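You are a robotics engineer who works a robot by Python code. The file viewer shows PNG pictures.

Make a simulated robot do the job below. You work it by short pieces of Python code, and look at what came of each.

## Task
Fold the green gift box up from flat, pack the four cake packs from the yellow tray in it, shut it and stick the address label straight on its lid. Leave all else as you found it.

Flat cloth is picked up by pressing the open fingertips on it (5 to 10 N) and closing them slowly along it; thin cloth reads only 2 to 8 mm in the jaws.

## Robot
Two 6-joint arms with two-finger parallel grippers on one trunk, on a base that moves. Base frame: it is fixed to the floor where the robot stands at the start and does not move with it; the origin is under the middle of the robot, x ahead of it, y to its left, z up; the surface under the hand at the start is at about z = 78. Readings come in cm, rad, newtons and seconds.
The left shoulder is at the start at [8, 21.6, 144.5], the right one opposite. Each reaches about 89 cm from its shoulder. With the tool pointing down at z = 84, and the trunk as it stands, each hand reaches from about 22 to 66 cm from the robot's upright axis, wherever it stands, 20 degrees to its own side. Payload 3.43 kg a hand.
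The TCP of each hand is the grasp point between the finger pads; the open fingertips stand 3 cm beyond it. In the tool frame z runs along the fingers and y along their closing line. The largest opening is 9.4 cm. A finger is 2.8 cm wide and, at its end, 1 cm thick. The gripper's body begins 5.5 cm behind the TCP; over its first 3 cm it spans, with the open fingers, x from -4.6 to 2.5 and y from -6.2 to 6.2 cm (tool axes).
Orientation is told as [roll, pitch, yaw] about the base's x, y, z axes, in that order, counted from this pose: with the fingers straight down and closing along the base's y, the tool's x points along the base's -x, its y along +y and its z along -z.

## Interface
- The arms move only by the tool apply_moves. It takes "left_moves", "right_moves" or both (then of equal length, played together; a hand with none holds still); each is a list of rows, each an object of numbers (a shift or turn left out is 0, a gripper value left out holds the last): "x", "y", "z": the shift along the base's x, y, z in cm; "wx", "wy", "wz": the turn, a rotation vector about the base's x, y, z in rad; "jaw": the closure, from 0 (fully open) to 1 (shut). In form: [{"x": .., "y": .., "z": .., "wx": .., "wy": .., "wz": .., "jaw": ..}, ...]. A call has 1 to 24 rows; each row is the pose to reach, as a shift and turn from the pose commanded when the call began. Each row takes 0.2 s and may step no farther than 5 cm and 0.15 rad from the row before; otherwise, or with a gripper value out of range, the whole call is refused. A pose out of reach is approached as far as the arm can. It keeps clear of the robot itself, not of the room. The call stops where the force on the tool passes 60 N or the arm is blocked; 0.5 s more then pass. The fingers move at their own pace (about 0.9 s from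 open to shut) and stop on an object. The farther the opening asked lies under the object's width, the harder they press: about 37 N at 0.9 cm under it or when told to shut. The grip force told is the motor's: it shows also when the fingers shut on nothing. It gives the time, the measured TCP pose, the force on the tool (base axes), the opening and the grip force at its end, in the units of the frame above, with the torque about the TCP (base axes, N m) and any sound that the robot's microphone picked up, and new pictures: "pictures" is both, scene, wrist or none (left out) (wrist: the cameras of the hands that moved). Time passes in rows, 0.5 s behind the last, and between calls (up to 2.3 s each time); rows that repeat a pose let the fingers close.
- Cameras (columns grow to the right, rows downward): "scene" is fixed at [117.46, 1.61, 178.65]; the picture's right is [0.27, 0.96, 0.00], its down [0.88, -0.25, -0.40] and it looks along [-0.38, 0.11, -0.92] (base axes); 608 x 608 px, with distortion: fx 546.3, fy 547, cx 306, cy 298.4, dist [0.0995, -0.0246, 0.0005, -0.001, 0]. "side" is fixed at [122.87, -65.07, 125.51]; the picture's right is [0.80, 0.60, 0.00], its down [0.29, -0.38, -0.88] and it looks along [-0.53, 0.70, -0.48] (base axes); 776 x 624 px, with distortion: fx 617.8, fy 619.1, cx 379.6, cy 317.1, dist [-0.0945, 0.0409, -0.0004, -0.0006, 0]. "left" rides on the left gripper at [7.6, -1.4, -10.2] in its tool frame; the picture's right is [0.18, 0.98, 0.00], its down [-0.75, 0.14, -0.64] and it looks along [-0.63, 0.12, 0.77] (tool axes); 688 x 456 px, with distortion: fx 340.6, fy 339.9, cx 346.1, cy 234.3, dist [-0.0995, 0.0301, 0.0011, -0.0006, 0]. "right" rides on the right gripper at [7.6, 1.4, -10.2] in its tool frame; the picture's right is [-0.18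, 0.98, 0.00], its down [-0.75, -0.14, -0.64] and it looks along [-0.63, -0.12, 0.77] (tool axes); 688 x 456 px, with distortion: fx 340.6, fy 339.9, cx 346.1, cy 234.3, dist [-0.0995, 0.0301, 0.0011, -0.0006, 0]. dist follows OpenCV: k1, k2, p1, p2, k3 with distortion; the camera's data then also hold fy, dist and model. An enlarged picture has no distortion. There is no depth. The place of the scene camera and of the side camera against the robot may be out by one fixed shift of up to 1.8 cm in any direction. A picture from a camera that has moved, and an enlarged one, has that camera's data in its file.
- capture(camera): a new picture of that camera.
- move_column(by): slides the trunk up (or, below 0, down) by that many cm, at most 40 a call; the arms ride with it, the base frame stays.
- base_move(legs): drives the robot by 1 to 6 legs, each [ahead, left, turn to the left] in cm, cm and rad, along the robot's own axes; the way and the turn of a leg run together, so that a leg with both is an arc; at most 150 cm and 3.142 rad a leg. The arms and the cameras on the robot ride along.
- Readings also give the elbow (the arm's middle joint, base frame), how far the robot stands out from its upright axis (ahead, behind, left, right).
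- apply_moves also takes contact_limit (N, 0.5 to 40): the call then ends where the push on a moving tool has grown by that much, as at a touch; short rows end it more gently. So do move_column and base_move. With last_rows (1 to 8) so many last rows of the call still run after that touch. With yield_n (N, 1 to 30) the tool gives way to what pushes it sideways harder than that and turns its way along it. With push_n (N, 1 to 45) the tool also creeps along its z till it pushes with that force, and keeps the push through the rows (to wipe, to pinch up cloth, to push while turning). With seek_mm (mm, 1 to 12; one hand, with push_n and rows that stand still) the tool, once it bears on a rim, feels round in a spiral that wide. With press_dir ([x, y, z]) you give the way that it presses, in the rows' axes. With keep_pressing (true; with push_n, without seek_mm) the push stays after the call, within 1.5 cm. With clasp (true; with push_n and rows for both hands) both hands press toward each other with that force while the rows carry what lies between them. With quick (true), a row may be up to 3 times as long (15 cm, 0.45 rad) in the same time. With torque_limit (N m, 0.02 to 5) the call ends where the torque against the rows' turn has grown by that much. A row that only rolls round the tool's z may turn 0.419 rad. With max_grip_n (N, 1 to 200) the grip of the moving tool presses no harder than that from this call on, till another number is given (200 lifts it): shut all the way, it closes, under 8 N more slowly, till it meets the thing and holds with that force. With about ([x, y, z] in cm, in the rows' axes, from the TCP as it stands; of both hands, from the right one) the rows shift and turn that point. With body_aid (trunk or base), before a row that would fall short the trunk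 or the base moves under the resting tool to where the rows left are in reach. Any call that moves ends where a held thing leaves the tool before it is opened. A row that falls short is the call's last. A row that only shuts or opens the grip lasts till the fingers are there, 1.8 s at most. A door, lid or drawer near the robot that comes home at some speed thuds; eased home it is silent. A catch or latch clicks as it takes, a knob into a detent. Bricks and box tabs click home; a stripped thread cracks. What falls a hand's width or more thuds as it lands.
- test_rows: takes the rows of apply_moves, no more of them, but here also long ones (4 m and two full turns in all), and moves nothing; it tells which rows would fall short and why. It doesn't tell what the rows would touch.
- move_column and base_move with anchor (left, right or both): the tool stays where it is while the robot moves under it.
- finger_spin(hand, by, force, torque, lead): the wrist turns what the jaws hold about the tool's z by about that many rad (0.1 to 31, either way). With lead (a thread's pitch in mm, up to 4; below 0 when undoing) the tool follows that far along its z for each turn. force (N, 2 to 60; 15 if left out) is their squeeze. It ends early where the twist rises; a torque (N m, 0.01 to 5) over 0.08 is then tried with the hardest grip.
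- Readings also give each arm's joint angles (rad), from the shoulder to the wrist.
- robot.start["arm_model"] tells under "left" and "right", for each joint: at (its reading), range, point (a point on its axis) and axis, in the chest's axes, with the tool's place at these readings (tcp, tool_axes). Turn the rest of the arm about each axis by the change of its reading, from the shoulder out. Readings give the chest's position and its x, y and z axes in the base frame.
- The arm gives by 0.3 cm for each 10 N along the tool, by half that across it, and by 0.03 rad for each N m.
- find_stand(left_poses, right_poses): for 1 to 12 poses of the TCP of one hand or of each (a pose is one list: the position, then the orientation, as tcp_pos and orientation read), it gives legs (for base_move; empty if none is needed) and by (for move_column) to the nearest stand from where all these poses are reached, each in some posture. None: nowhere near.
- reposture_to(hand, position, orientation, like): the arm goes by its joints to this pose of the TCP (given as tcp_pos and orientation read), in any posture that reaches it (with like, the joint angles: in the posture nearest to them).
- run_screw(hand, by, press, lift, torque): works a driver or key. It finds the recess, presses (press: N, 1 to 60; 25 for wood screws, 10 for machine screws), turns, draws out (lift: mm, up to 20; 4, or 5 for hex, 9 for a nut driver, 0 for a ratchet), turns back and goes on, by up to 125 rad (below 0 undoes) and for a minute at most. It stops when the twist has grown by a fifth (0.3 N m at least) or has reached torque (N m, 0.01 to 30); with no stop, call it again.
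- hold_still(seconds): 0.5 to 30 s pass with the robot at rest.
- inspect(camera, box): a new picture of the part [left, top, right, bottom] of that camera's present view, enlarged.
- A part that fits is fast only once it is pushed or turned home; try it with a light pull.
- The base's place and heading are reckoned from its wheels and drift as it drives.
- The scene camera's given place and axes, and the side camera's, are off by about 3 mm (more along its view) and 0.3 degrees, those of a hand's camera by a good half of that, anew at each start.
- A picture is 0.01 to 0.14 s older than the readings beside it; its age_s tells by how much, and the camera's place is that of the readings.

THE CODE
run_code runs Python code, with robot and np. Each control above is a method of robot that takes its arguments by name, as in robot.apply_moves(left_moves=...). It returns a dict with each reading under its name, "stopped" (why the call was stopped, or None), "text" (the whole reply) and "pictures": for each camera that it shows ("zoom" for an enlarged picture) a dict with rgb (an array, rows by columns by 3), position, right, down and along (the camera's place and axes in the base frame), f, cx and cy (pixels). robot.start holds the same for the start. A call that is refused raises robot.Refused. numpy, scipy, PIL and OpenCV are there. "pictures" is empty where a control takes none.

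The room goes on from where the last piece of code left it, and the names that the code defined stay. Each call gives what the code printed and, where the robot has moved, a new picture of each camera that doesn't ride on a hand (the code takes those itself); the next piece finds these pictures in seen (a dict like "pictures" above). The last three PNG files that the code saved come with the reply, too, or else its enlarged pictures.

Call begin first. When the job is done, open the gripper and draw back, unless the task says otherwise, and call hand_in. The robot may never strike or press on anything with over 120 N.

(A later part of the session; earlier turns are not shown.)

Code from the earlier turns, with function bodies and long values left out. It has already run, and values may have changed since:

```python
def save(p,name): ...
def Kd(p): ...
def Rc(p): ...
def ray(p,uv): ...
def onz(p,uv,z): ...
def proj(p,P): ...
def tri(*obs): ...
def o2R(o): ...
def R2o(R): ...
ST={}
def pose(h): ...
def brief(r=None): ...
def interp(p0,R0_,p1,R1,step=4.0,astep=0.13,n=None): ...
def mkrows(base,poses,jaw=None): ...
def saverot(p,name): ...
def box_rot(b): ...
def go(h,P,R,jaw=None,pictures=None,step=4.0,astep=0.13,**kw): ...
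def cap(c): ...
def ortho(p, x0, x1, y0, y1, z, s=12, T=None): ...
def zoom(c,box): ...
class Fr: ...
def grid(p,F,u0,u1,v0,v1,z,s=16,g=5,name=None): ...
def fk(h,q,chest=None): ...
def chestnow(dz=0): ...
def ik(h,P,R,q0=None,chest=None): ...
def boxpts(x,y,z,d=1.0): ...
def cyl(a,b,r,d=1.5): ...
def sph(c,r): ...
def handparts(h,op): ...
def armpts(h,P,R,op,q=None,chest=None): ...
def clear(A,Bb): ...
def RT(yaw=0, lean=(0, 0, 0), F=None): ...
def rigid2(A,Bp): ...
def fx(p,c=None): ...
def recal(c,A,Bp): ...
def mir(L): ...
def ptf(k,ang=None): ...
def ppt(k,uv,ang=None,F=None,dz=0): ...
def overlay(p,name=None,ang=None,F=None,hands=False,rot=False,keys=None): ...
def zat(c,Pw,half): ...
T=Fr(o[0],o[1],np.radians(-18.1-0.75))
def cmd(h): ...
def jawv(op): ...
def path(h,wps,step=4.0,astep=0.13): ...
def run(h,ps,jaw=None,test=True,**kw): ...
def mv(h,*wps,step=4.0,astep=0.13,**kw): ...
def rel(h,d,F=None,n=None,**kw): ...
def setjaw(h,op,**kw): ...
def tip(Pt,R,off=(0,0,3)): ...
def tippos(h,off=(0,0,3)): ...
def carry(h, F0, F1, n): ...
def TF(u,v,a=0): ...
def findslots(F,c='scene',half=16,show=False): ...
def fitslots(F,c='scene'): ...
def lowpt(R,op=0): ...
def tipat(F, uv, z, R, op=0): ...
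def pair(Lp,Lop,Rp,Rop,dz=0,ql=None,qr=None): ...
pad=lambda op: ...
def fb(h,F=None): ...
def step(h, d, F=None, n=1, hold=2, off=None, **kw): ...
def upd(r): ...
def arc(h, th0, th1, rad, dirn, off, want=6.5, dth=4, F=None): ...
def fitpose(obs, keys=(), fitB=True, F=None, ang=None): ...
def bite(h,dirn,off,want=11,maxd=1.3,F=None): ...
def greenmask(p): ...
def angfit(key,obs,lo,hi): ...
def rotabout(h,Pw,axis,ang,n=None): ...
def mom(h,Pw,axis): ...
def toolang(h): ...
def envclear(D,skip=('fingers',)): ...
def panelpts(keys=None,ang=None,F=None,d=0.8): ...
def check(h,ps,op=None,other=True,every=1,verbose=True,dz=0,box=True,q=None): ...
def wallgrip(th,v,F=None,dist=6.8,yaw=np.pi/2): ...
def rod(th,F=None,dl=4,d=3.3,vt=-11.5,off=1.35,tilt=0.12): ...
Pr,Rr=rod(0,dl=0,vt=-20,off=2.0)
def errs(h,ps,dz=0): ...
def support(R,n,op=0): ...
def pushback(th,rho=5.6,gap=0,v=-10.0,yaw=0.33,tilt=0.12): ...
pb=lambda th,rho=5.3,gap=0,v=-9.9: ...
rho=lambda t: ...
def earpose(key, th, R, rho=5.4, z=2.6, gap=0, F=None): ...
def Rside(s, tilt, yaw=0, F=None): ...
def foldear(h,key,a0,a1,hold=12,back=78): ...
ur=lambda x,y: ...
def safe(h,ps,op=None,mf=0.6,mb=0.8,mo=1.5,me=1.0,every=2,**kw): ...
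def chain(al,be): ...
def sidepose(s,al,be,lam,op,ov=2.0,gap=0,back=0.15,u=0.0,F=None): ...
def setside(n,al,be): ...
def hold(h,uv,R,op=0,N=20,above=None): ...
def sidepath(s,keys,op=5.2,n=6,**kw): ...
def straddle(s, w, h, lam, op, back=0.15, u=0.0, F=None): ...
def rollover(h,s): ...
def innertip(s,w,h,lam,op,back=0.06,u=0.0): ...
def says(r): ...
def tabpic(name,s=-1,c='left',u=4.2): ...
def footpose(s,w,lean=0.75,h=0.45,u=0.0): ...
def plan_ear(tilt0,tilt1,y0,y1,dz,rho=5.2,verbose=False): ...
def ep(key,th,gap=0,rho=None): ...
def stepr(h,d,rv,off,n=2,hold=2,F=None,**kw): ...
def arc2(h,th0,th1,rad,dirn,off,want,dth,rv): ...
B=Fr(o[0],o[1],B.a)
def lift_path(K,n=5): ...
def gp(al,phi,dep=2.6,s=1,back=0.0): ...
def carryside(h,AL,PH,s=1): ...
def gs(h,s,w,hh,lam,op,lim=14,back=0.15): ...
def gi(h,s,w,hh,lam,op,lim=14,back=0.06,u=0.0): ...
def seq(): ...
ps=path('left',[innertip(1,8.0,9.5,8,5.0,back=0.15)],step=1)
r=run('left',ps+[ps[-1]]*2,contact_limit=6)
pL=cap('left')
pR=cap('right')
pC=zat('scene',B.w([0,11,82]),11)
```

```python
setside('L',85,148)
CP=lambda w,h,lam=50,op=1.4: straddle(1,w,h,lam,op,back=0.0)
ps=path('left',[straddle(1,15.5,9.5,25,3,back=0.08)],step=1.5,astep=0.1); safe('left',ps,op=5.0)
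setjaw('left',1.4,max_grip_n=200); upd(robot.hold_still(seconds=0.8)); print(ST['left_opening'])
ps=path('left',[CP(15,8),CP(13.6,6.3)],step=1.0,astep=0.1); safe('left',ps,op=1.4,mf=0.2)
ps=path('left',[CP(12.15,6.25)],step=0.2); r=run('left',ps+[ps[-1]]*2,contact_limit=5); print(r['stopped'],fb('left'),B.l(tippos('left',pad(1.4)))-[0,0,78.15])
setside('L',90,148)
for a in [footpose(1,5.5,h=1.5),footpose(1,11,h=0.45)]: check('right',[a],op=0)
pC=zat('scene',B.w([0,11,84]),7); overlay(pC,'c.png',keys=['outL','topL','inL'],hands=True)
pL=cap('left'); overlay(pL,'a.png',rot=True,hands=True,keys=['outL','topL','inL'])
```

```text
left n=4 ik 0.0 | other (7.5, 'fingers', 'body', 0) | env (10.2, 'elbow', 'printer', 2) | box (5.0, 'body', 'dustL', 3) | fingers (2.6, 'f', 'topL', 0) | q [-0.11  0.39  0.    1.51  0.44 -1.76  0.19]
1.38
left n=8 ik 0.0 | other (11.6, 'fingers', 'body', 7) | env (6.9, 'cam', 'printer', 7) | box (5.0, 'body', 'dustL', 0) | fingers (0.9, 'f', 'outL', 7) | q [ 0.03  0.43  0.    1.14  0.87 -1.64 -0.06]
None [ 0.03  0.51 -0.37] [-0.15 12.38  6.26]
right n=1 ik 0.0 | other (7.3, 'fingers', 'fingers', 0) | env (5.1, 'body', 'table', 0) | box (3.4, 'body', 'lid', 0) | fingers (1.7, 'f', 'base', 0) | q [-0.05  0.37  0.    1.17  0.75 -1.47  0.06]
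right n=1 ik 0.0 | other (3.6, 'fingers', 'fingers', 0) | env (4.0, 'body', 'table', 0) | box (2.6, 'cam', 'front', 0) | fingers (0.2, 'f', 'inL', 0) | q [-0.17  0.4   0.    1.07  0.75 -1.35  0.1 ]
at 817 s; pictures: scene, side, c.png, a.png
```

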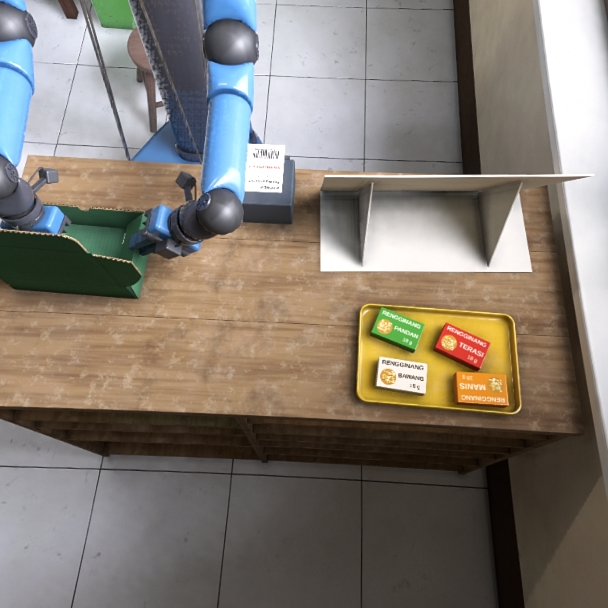

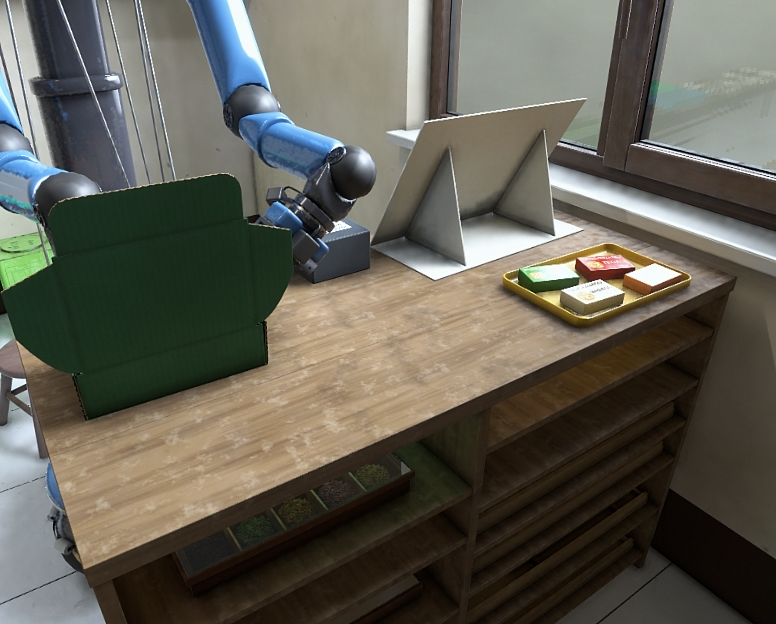

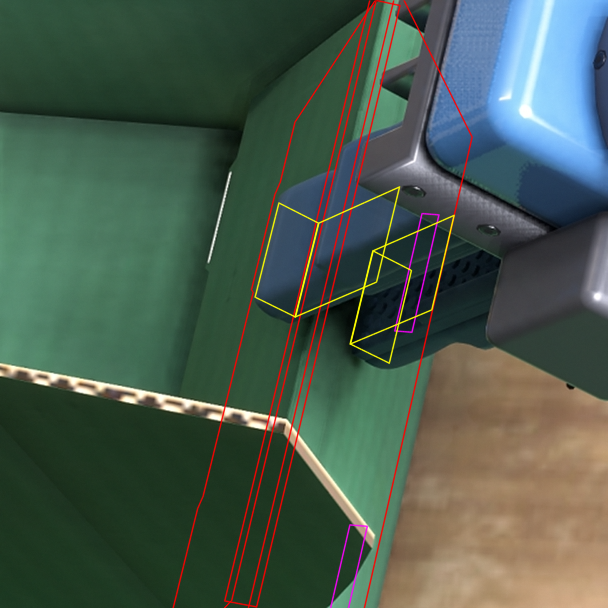

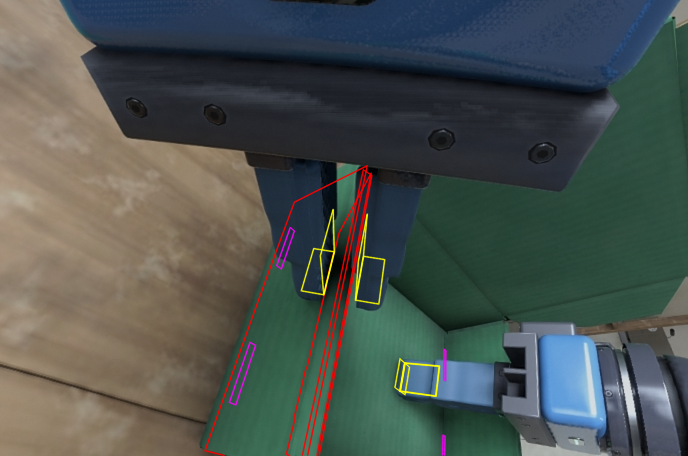

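```python
offL=pad(1.4)
for i in range(4):
    if B.l(tippos('left',offL))[1]<12.05 or fb('left')[1]>2.5: break
    step('left',[0.03,-0.12,0],off=offL)
# lift the holder
r=upd(robot.apply_moves(right_moves=[dict(z=0.8),dict(z=1.6),dict(z=2.4),dict(z=3.0),dict(z=3.0)])); print(fb('right'),B.l(tippos('right')))
ps=path('right',[footpose(1,4.0,h=2.0),footpose(1,7.6,h=1.3)],step=1.5,astep=0.08)
r=safe('right',ps+[ps[-1]]*2,op=0,mf=0.1,contact_limit=5); print(r['stopped'],fb('right'),fb('left'))
pR=cap('right'); overlay(pR,'b.png',rot=True,hands=True,keys=['base','outL','topL','inL'])
pL=cap('left'); overlay(pL,'a.png',rot=True,hands=True,keys=['outL','topL','inL'])
```

```text
step [-0.08 12.15 84.35] F [ 0.43  1.3  -0.32]  
step [-0.13 12.1  84.48] F [-0.26  0.74 -0.21]  
step [-0.07 12.03 84.59] F [-0.55  0.96 -0.37]  
[0.02 0.22 0.6 ] [ 0.21 -3.73 79.72]
right n=13 ik 0.0 | other (5.3, 'fingers', 'fingers', 10) | env (4.9, 'body', 'table', 10) | box (2.4, 'body', 'inR', 0) | fingers (0.9, 'f', 'inL', 10) | q [-0.1   0.37  0.    1.17  0.75 -1.44  0.09]
None [ 0.05 -0.88  0.28] [-0.18  0.79  0.08]
at 825 s; pictures: scene, side, b.png, a.png
```

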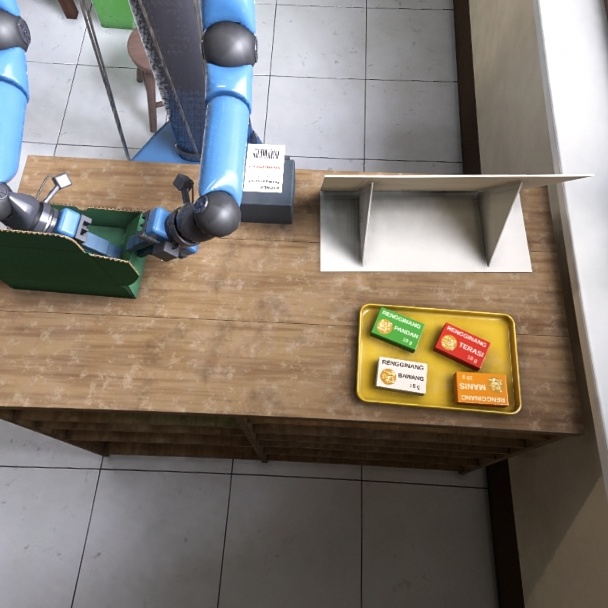

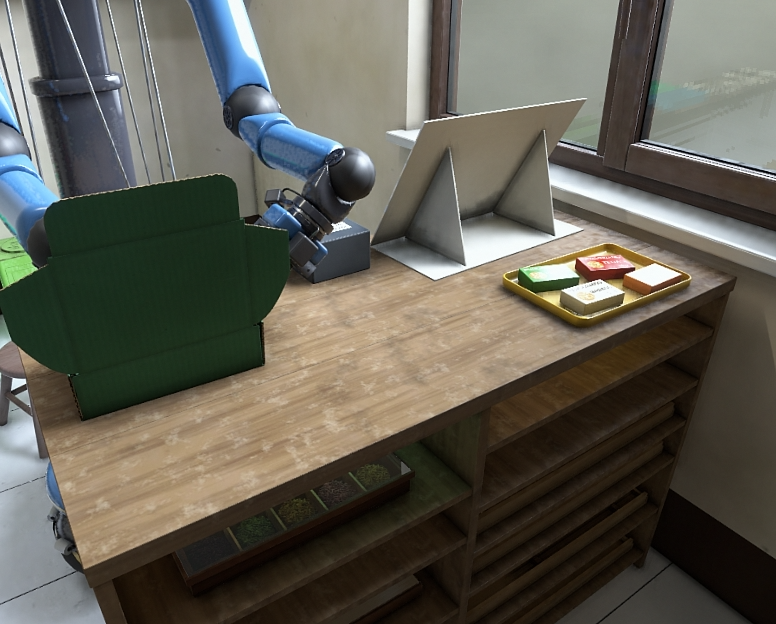

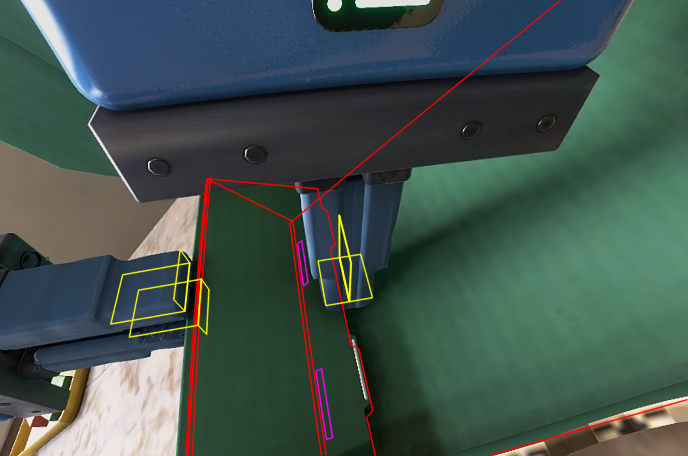

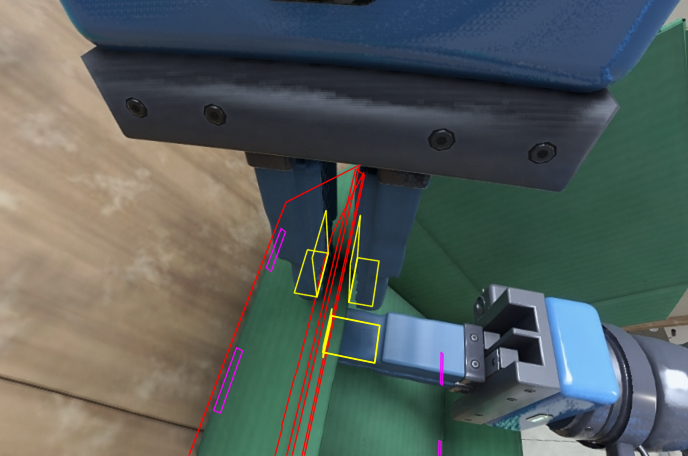

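```python
step('left',[0.05,0,-0.2],off=offL)
leadR=support(footpose(1,10)[1],B.R@np.array([0,1,0.]))
def gf(w,hh,lim=10):
    ps=path('right',[footpose(1,w,h=hh)],step=0.3,astep=0.03); r=run('right',ps+[ps[-1]]*2,contact_limit=lim)
    print((w,hh),(B.l(tippos('right',(0,leadR[1],3)))-[0,0,78.15]).round(2),'FR',fb('right'),'FL',fb('left'),says(r)); return r['stopped']
for w,hh in [(8.8,0.8),(9.8,0.5),(10.3,0.45),(10.6,0.45)]:
    if gf(w,hh): break
pR=cap('right'); overlay(pR,'b.png',rot=True,hands=True,keys=['base'])
tabpic('a.png',s=1,c='right',u=-4.2)
pC=zat('scene',B.w([0,8,83]),13); overlay(pC,'c.png',keys=['base','front','back'],hands=True)
```

```text
step [-0.1  11.96 84.32] F [-0.16  0.19  0.05]  
(8.8, 0.8) [0.02 8.78 2.27] FR [ 0.17 -0.59 -0.44] FL [ 0.41  0.89 -0.13] []
(9.8, 0.5) [-0.07  9.69  1.92] FR [ 0.25 -0.62  0.27] FL [-0.35  0.43  0.1 ] []
(10.3, 0.45) [ 0.14 10.38  1.76] FR [-0.02 -1.49 -0.44] FL [-0.27  1.1   0.07] []
(10.6, 0.45) [-0.04 10.64  1.94] FR [ 0.89 -1.09 -0.54] FL [-0.38  1.77  0.44] []
at 831 s; pictures: scene, side, b.png, a.png, c.png
```

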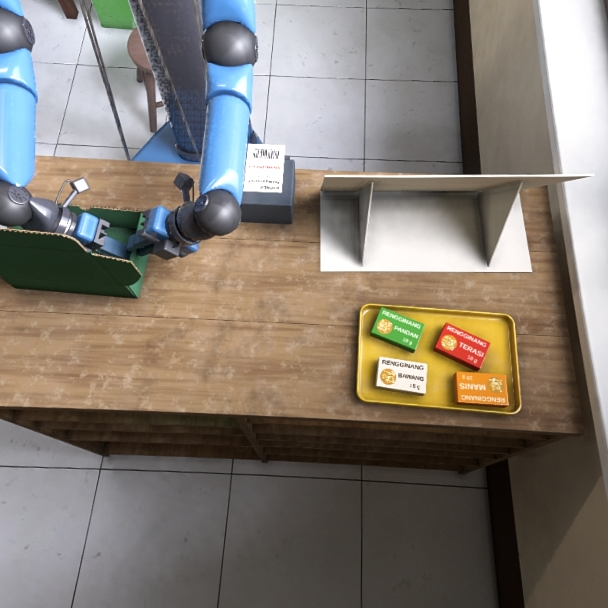

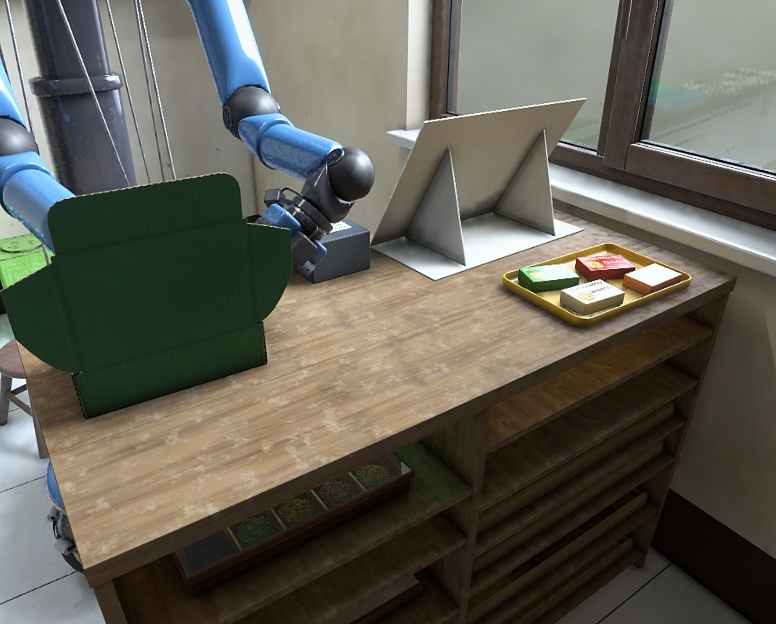

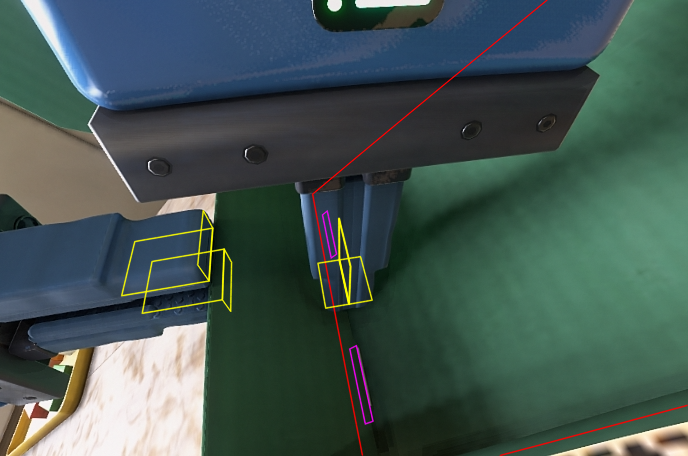

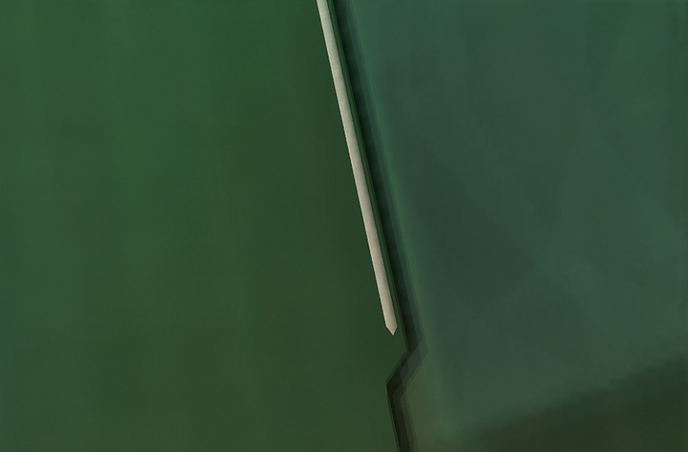

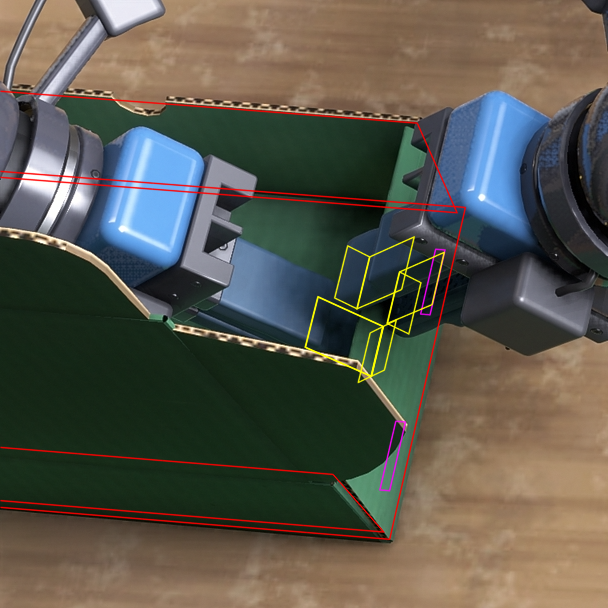

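```python
offR=(0,leadR[1],3)
for i in range(5):
    step('right',[0,0.12,-0.02],off=offR); print('   FL',fb('left'))
    if fb('right')[1]<-6: break
tabpic('a.png',s=1,c='right',u=-4.2)
saverot(cap('right'),'b.png')
pS=zat('side',B.w([7,9,80]),7); overlay(pS,'c.png',keys=['base','back'])
```

```text
step [-0.05 10.55 80.  ] F [ 0.61 -2.27 -0.09]  
   FL [-0.74  1.31 -0.38]
step [-0.03 10.6  80.04] F [ 0.81 -2.25 -0.96]  
   FL [-0.85  1.68  0.43]
step [ 0.11 10.92 80.07] F [-0.01 -2.89 -0.48]  
   FL [-0.59  2.51 -0.22]
step [-0.03 11.06 80.02] F [ 1.45 -3.49 -0.36]  
   FL [-1.12  3.01  0.4 ]
step [-0.   11.02 80.02] F [ 1.66 -3.88 -0.44]  
   FL [-1.86  3.42  0.76]
at 835 s; pictures: scene, side, a.png, b.png, c.png
```

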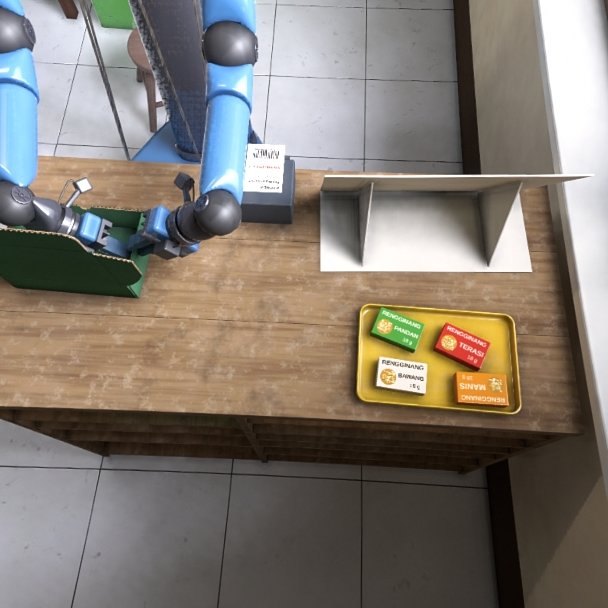

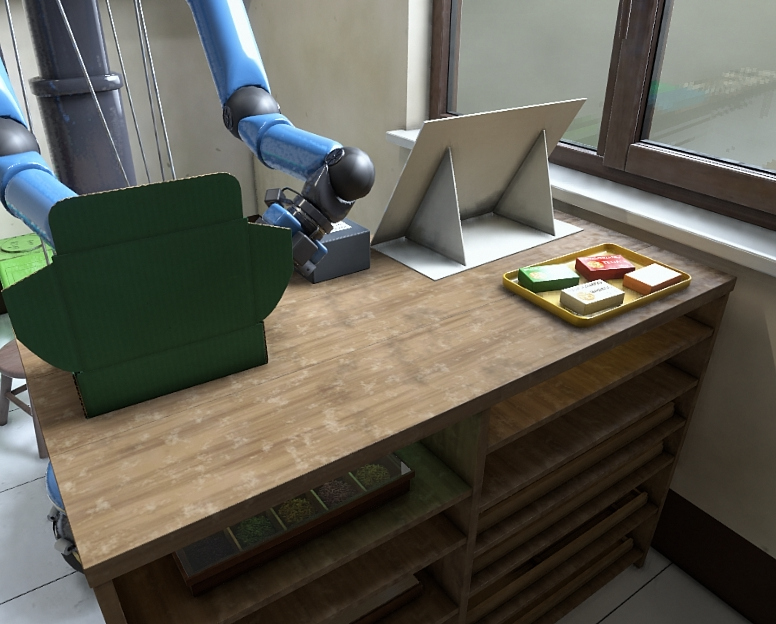

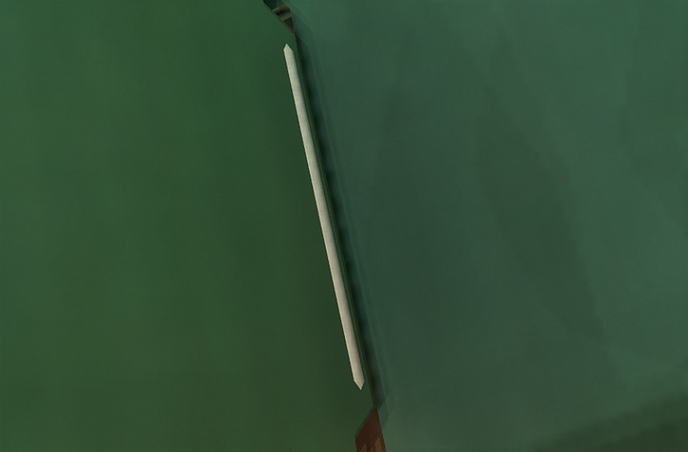

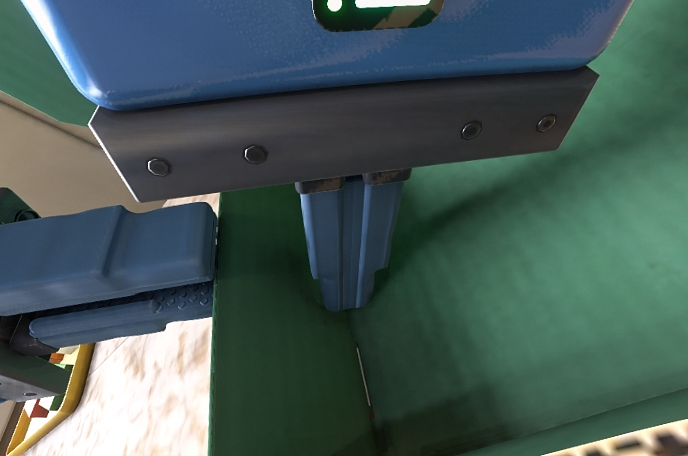

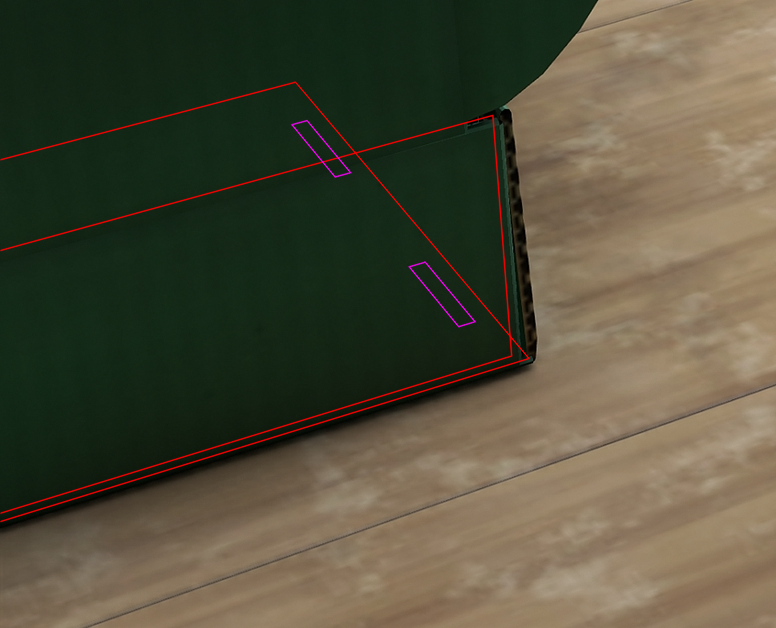

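```python
for i in range(5):
    r=step('left',[0,0,-0.12],off=offL); print('   FR',fb('right'),says(r))
    if fb('left')[2]>3.5: break
for i in range(3):
    if fb('right')[1]<-7.5: break
    r=step('right',[0,0.1,0],off=offR); print('   FL',fb('left'),says(r))
tabpic('a.png',s=1,c='right',u=-4.2)
saverot(cap('right'),'b.png')
```

```text
step [-0.15 12.03 84.16] F [-1.57  3.64  0.59]  
   FR [ 2.06 -3.68 -0.21] []
step [-0.18 12.18 84.12] F [-1.41  3.79  2.03]  
   FR [ 2.05 -3.43 -1.64] []
step [ 0.   12.06 83.97] F [-0.72  3.52  1.72]  
   FR [ 1.09 -3.19 -2.  ] []
step [ 0.1  12.18 83.86] F [-0.41  3.16  2.07]  
   FR [ 0.82 -3.2  -1.32] []
step [ 0.08 12.17 83.83] F [-0.13  2.72  2.3 ]  
   FR [ 0.85 -3.38 -1.9 ] []
step [-0.17 11.16 79.99] F [ 0.69 -4.13 -1.81]  
   FL [-0.28  3.29  2.82] []
step [-0.17 11.21 79.99] F [ 0.42 -4.52 -1.37]  
   FL [-0.76  4.26  2.49] []
step [-0.18 11.29 80.02] F [-0.66 -6.12 -1.72]  
   FL [0.22 5.77 1.91] []
at 841 s; pictures: scene, side, a.png, b.png
```

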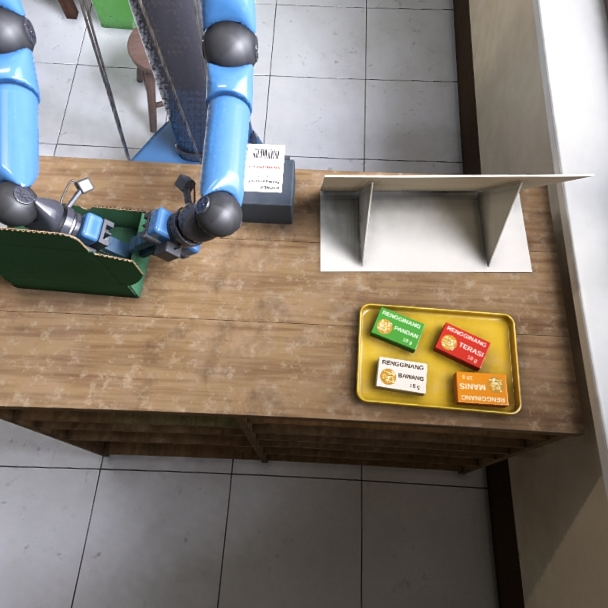

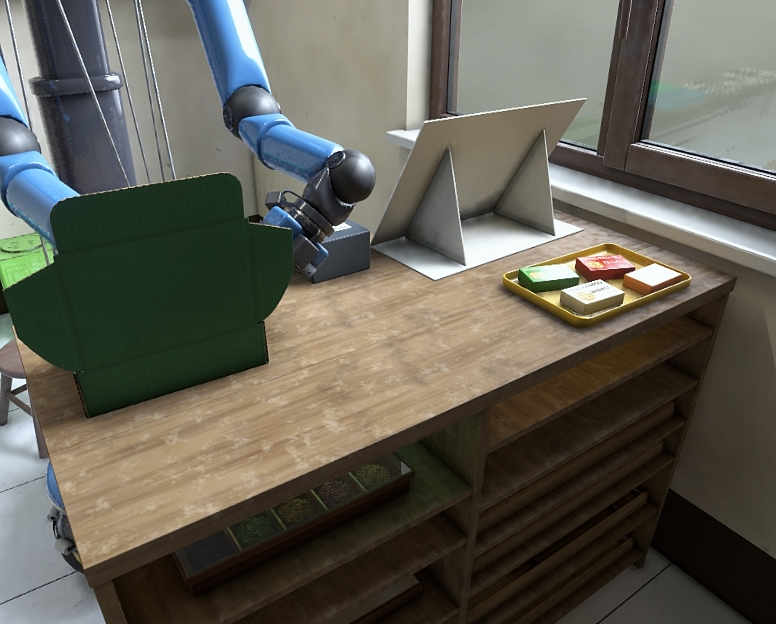

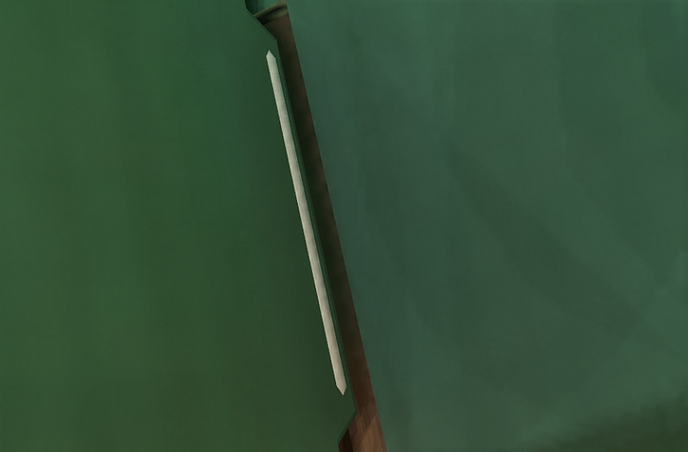

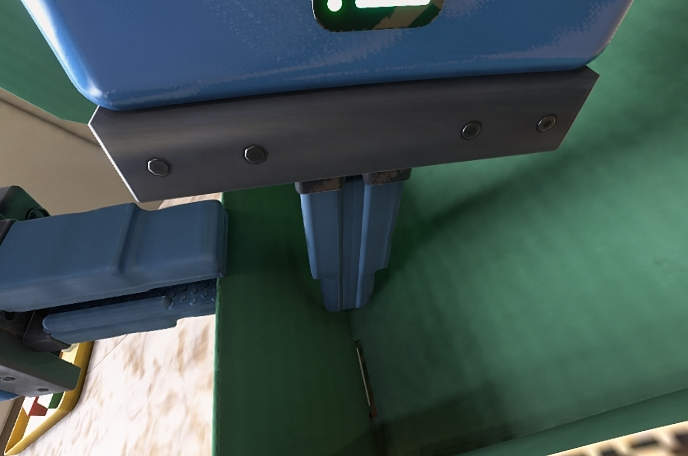

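```python
for i in range(12):
    r=step('left',[0,0,-0.14],off=offL); print('   FR',fb('right'),ST['left_opening'],says(r))
    if fb('left')[2]>30 or r['stopped'] or 'click' in r['text']: break
tabpic('a.png',s=1,c='right',u=-4.2)
saverot(cap('right'),'b.png')
```

```text
step [-0.06 12.17 83.78] F [-0.44  5.52  5.16]  
   FR [ 0.77 -5.83 -1.84] 1.42 []
step [-0.05 12.16 83.76] F [-0.95  7.22  7.44]  
   FR [ 0.5  -6.26 -2.61] 1.48 []
step [ 0.09 12.13 83.76] F [-0.96  5.39  8.79]  
   FR [ 0.52 -6.33 -2.58] 1.46 []
step [ 0.1  12.13 83.73] F [-2.19  5.55 11.26]  
   FR [ 1.64 -5.27 -2.66] 1.52 []
step [ 0.02 12.19 83.66] F [-1.81  4.9  13.71]  
   FR [ 1.31 -5.86 -3.11] 1.55 []
step [ 0.04 12.19 83.63] F [-2.31  4.88 15.84]  
   FR [ 1.76 -5.52 -3.71] 1.56 []
step [-0.06 12.05 83.69] F [-3.21  5.05 19.36]  
   FR [ 3.   -5.2  -4.42] 1.59 []
step [-0.05 12.04 83.66] F [-3.73  4.41 22.56]  
   FR [ 3.   -5.5  -5.17] 1.61 []
step [ 0.04 12.19 83.51] F [-3.28  3.37 23.17]  
   FR [ 2.9  -4.7  -3.91] 1.65 []
step [ 0.04 12.18 83.49] F [-4.24  4.44 25.4 ]  
   FR [ 2.9  -5.12 -4.92] 1.64 []
step [ 0.05 12.06 83.33] F [-4.73  3.09 28.33]  
   FR [ 2.2  -4.46 -4.65] 1.72 []
step [ 0.06 12.04 83.3 ] F [-5.12  4.27 29.76]  
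   FR [ 2.69 -5.39 -4.51] 1.73 []
at 849 s; pictures: scene, side, a.png, b.png
```

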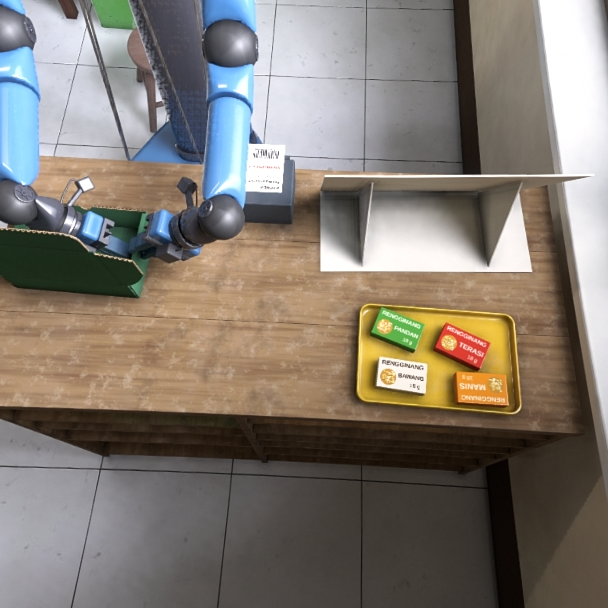

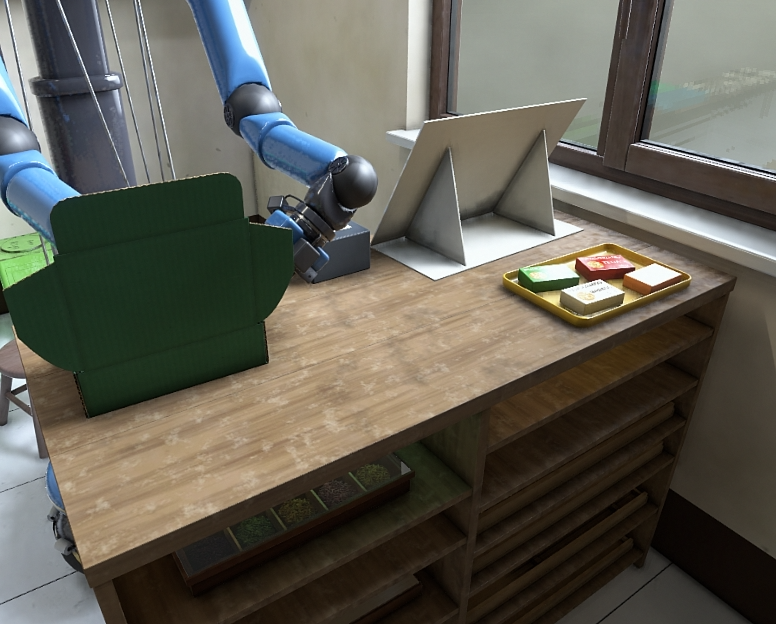

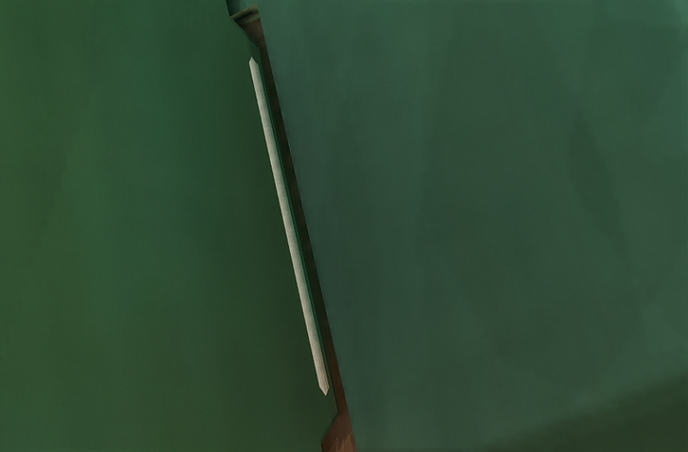

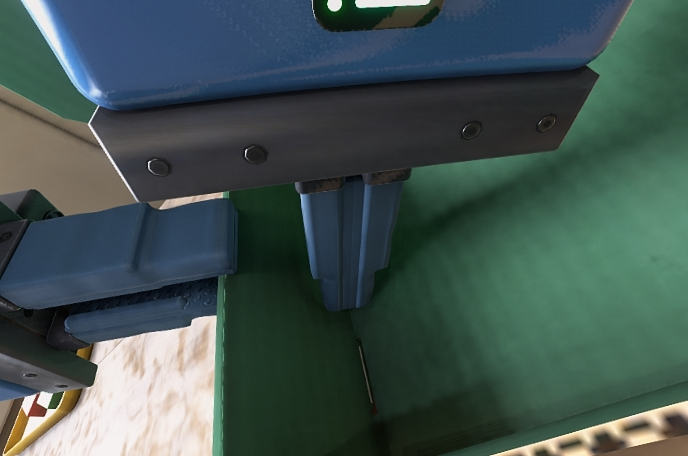

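```python
for i in range(3):
    r=step('right',[0,0.0,-0.14],off=offR); print('   FL',fb('left'),says(r))
    if 'click' in r['text']: break
if 'click' not in r['text']:
  for i in range(3):
    r=step('left',[0.04,0.0,-0.14],off=offL); print('   FR',fb('right'),ST['left_opening'],says(r))
    if fb('left')[2]>35 or r['stopped'] or 'click' in r['text']: break
r=upd(robot.hold_still(seconds=10)); print(fb('left'),fb('right'),says(r))
tabpic('a.png',s=1,c='right',u=-4.2)
saverot(cap('right'),'b.png')
```

```text
step [-0.15 11.31 79.93] F [ 0.82 -4.76 -2.18]  
   FL [-4.49  4.32 28.56] []
step [-0.22 11.37 79.95] F [ 0.15 -5.15  0.11]  
   FL [-3.96  4.65 27.7 ] []
step [-0.23 11.36 79.94] F [ 1.67 -5.6   1.87]  ['heard: click, click']
   FL [-3.5   4.55 26.86] ['heard: click, click']
[-3.62  4.56 26.96] [ 1.36 -5.29  1.81] []
at 861 s; pictures: scene, side, a.png, b.png
```

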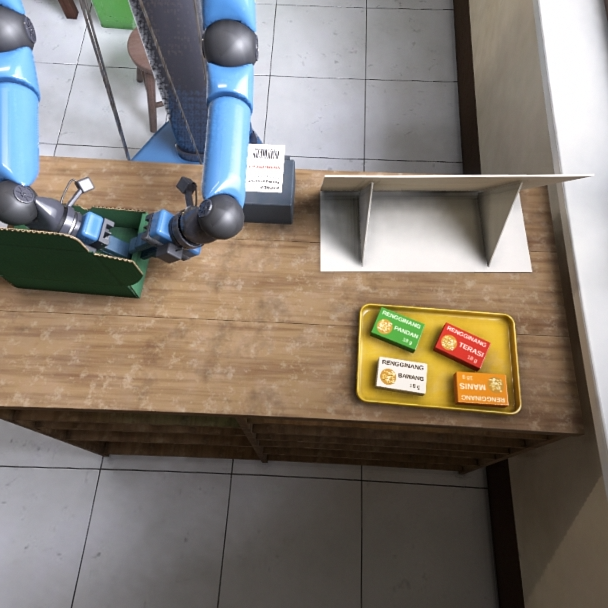

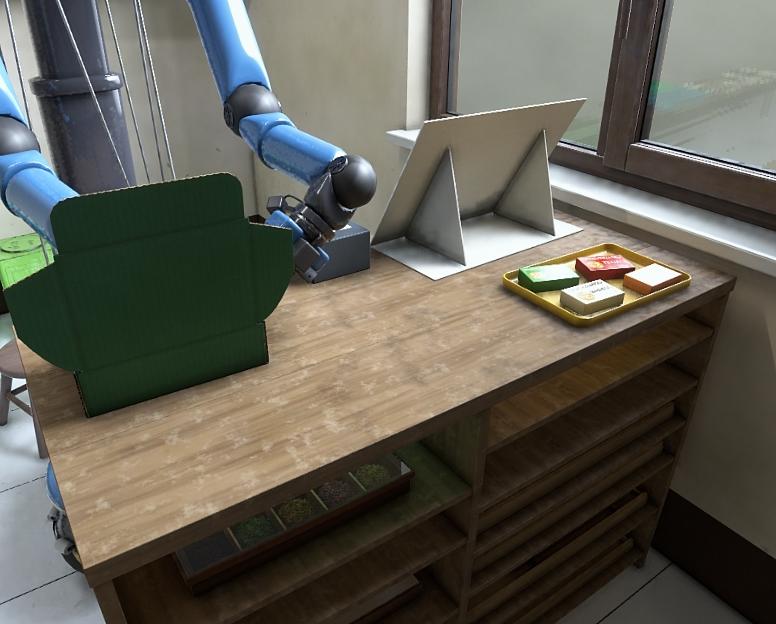

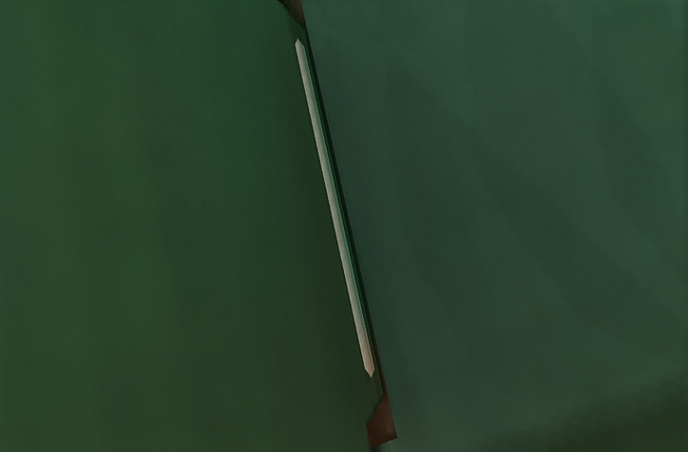

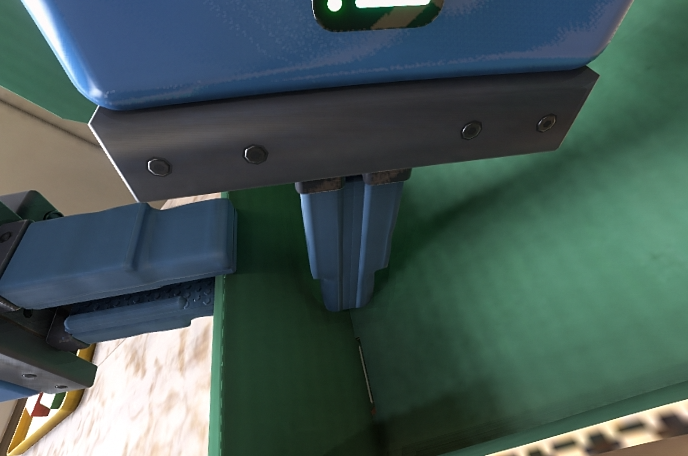

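```python
for i in range(3):
    r=step('left',[0.04,0.0,-0.14],off=offL)
    if fb('left')[2]>32: break
step('right',[0,0,-0.1],off=offR)
upd(robot.hold_still(seconds=10)); print(fb('left'),fb('right'))
step('right',[0,-0.4,0],off=offR,n=2); step('right',[0,-2.5,1.0],off=offR,n=3)
step('left',[0,0.1,1.0],off=offL,n=4); step('left',[0,0.5,1.5],off=offL,n=3); step('left',[0,2,2],off=offL,n=3)
r=upd(robot.hold_still(seconds=4)); print(says(r))
setside('L',90,180)
tabpic('a.png',s=1,c='right',u=-4.2)
pR=cap('right'); overlay(pR,'b.png',rot=True)
pC=zat('scene',B.w([0,0,83]),18); overlay(pC,'c.png')
```

```text
step [ 0.19 12.15 83.37] F [-4.39  3.21 30.88]  
step [ 0.18 12.14 83.36] F [-4.57  2.31 33.14]  
step [-0.21 11.39 79.88] F [ 1.57 -3.49  2.72]  
[-4.16  2.35 31.93] [ 2.01 -3.11  1.87]
step [ 0.03 11.08 79.53] F [ 0.06  0.17 -0.09]  
step [-0.16  8.61 80.52] F [ 0.02 -0.27  0.44]  
step [ 0.2  12.16 83.3 ] F [-0.29 -0.2  10.4 ]  
step [ 0.07 12.61 84.22] F [ 0.01 -0.25 -0.3 ]  
step [ 0.19 13.88 85.48] F [ 0.26 -0.65 -0.5 ] stopped in row 4 (left hand): the held thing left the tool; the commanded pose is now the measured one 
[]
at 883 s; pictures: scene, side, a.png, b.png, c.png
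```

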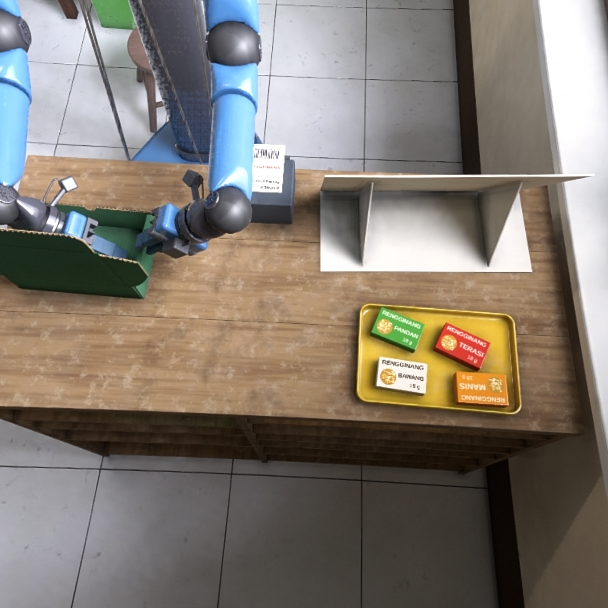

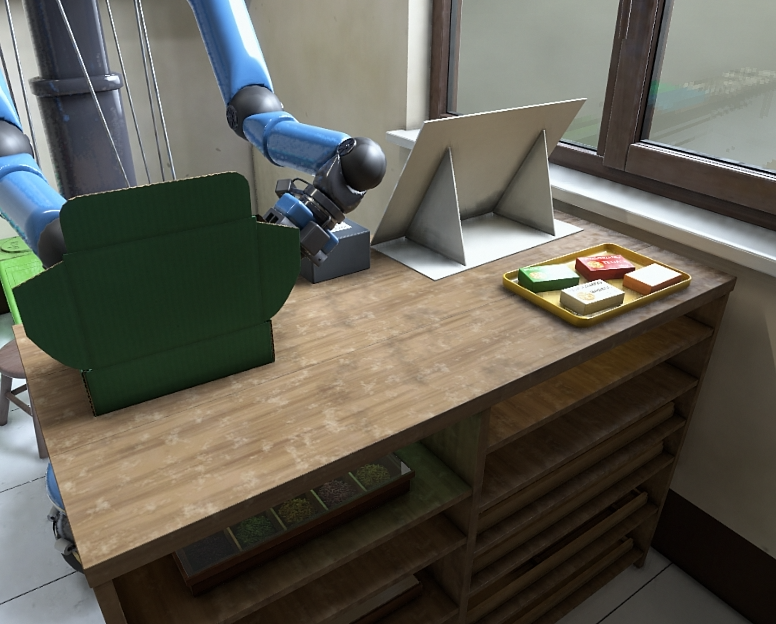

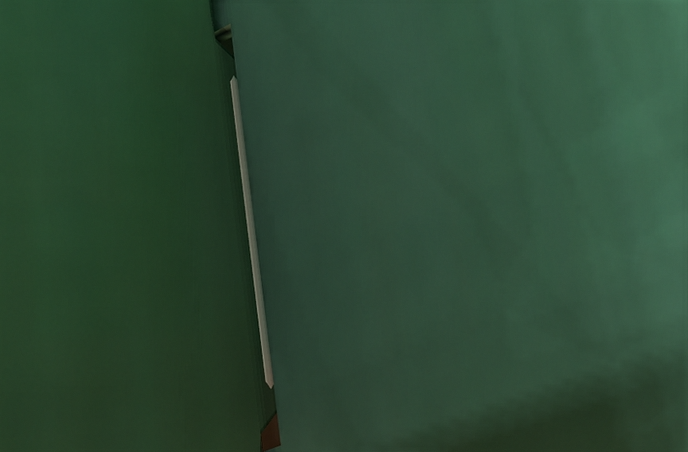

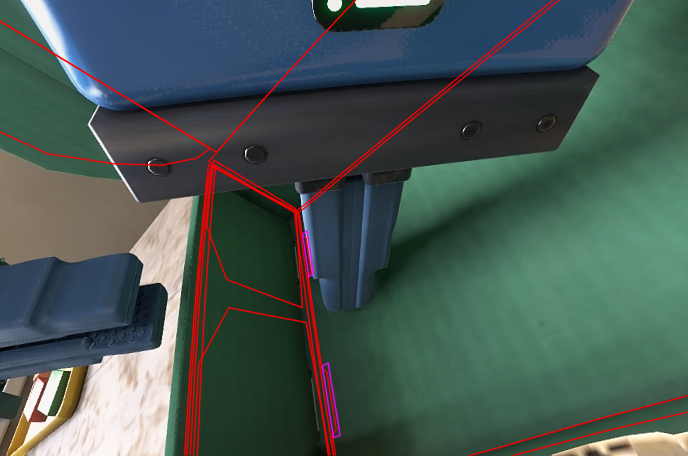

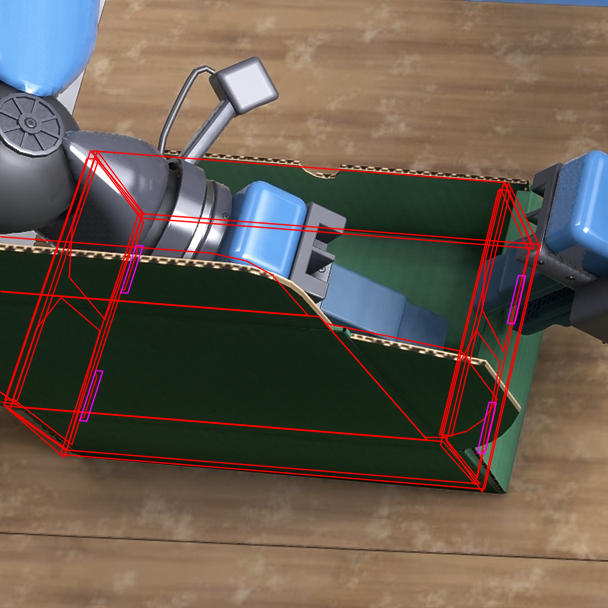

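```python
o=B.w([0,1.15,0]); B=Fr(o[0],o[1],B.a)
Rl=RT(0,(0,-0.25,0),T)
ps=path('left',[(cmd('left')[0]+B.R@[0,3,3],None),(T.w([50,17,100]),Rl)],step=3); safe('left',ps,op=1.4)
Rr=RT(0,(0.1,-0.25,0),T)
ps=path('right',[(tip(B.w([-0.5,2,83]),RT(0,(0.4,-0.1,0),B)),RT(0,(0.4,-0.1,0),B)),(tip(B.w([-1,0,88]),Rr),Rr),(T.w([48,-18,99]),Rr)],step=2.5); safe('right',ps,op=0)
brief()
pC=zat('scene',B.w([0,0,83]),18); overlay(pC,'c.png')
pS=zat('side',B.w([3,0,88]),18); overlay(pS,'b.png')
pR=cap('right'); overlay(pR,'a.png',rot=True)
import time; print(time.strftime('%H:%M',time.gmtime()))
```

```text
left n=10 ik 2.0 | other (7.8, 'fingers', 'body', 0) | env (7.8, 'fingers', 'printer', 6) | box (5.4, 'body', 'dustL', 0) | fingers (3.3, 'f', 'outL', 0) | q [-0.13  0.03  0.    2.31 -0.04 -2.01  0.1 ]
[0.0, 0.0, 0.0, 0.0, 0.0, 0.0, 0.3, 1.0, 1.6, 2.0]
Traceback (most recent call last):
  File "code132", line 3, in <module>
    ps=path('left',[(cmd('left')[0]+B.R@[0,3,3],None),(T.w([50,17,100]),Rl)],step=3); safe('left',ps,op=1.4)
                                                                                      ~~~~^^^^^^^^^^^^^^^^^^
  File "code61", line 6, in safe
    print(errs(h,ps)); raise RuntimeError('plan not clear')
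                       ^^^^^^^^^^^^^^^^^^^^^^^^^^^^^^^^^^^^
RuntimeError: plan not clear
at 883 s; pictures: none, as the robot has not moved
```

```python
Rl=RT(0,(0,-0.5,0),T)
ps=path('left',[(cmd('left')[0]+B.R@[0,3,3],None),(T.w([52,17,100]),Rl)],step=3); safe('left',ps,op=1.4)
Rr=RT(0,(0.1,-0.2,0),T); Rr2=RT(0,(0,-0.5,0),T)
ps=path('right',[(tip(B.w([-0.5,2,83]),RT(0,(0.4,-0.1,0),B)),RT(0,(0.4,-0.1,0),B)),(tip(B.w([-1,0,88]),Rr),Rr),(T.w([50,-18,99]),Rr2)],step=2.5); safe('right',ps,op=0)
brief()
pC=zat('scene',B.w([0,0,83]),18); overlay(pC,'c.png')
pS=zat('side',B.w([3,0,88]),18); overlay(pS,'b.png')
pR=cap('right'); overlay(pR,'a.png',rot=True)
```

```text
left n=10 ik 0.0 | other (7.8, 'fingers', 'body', 0) | env (8.0, 'cam', 'printer', 0) | box (5.4, 'body', 'dustL', 0) | fingers (3.3, 'f', 'outL', 0) | q [-0.14 -0.    0.    2.34 -0.07 -1.84  0.1 ]
right n=13 ik 0.0 | other (16.3, 'body', 'body', 6) | env (6.4, 'body', 'table', 0) | box (3.9, 'body', 'lid', 0) | fingers (2.0, 'f', 'base', 0) | q [-0.15 -0.08  0.    2.38 -0.08 -1.81  0.12]
t=889.8 stop=None
 left: p=[55.08, -0.09, 99.78] o=[0.002, -0.504, -0.331] F=[0.3, -0.2, -0.2] M=[-0.03, 0.02, -0.03] open=1.4 g=0.1
 right: p=[41.89, -32.52, 99.38] o=[0.002, -0.501, -0.327] F=[-0.6, 0.1, 0.4] M=[0.01, 0.02, 0.01] open=0.02 g=28.5
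at 890 s; pictures: scene, side, c.png, b.png, a.png
```

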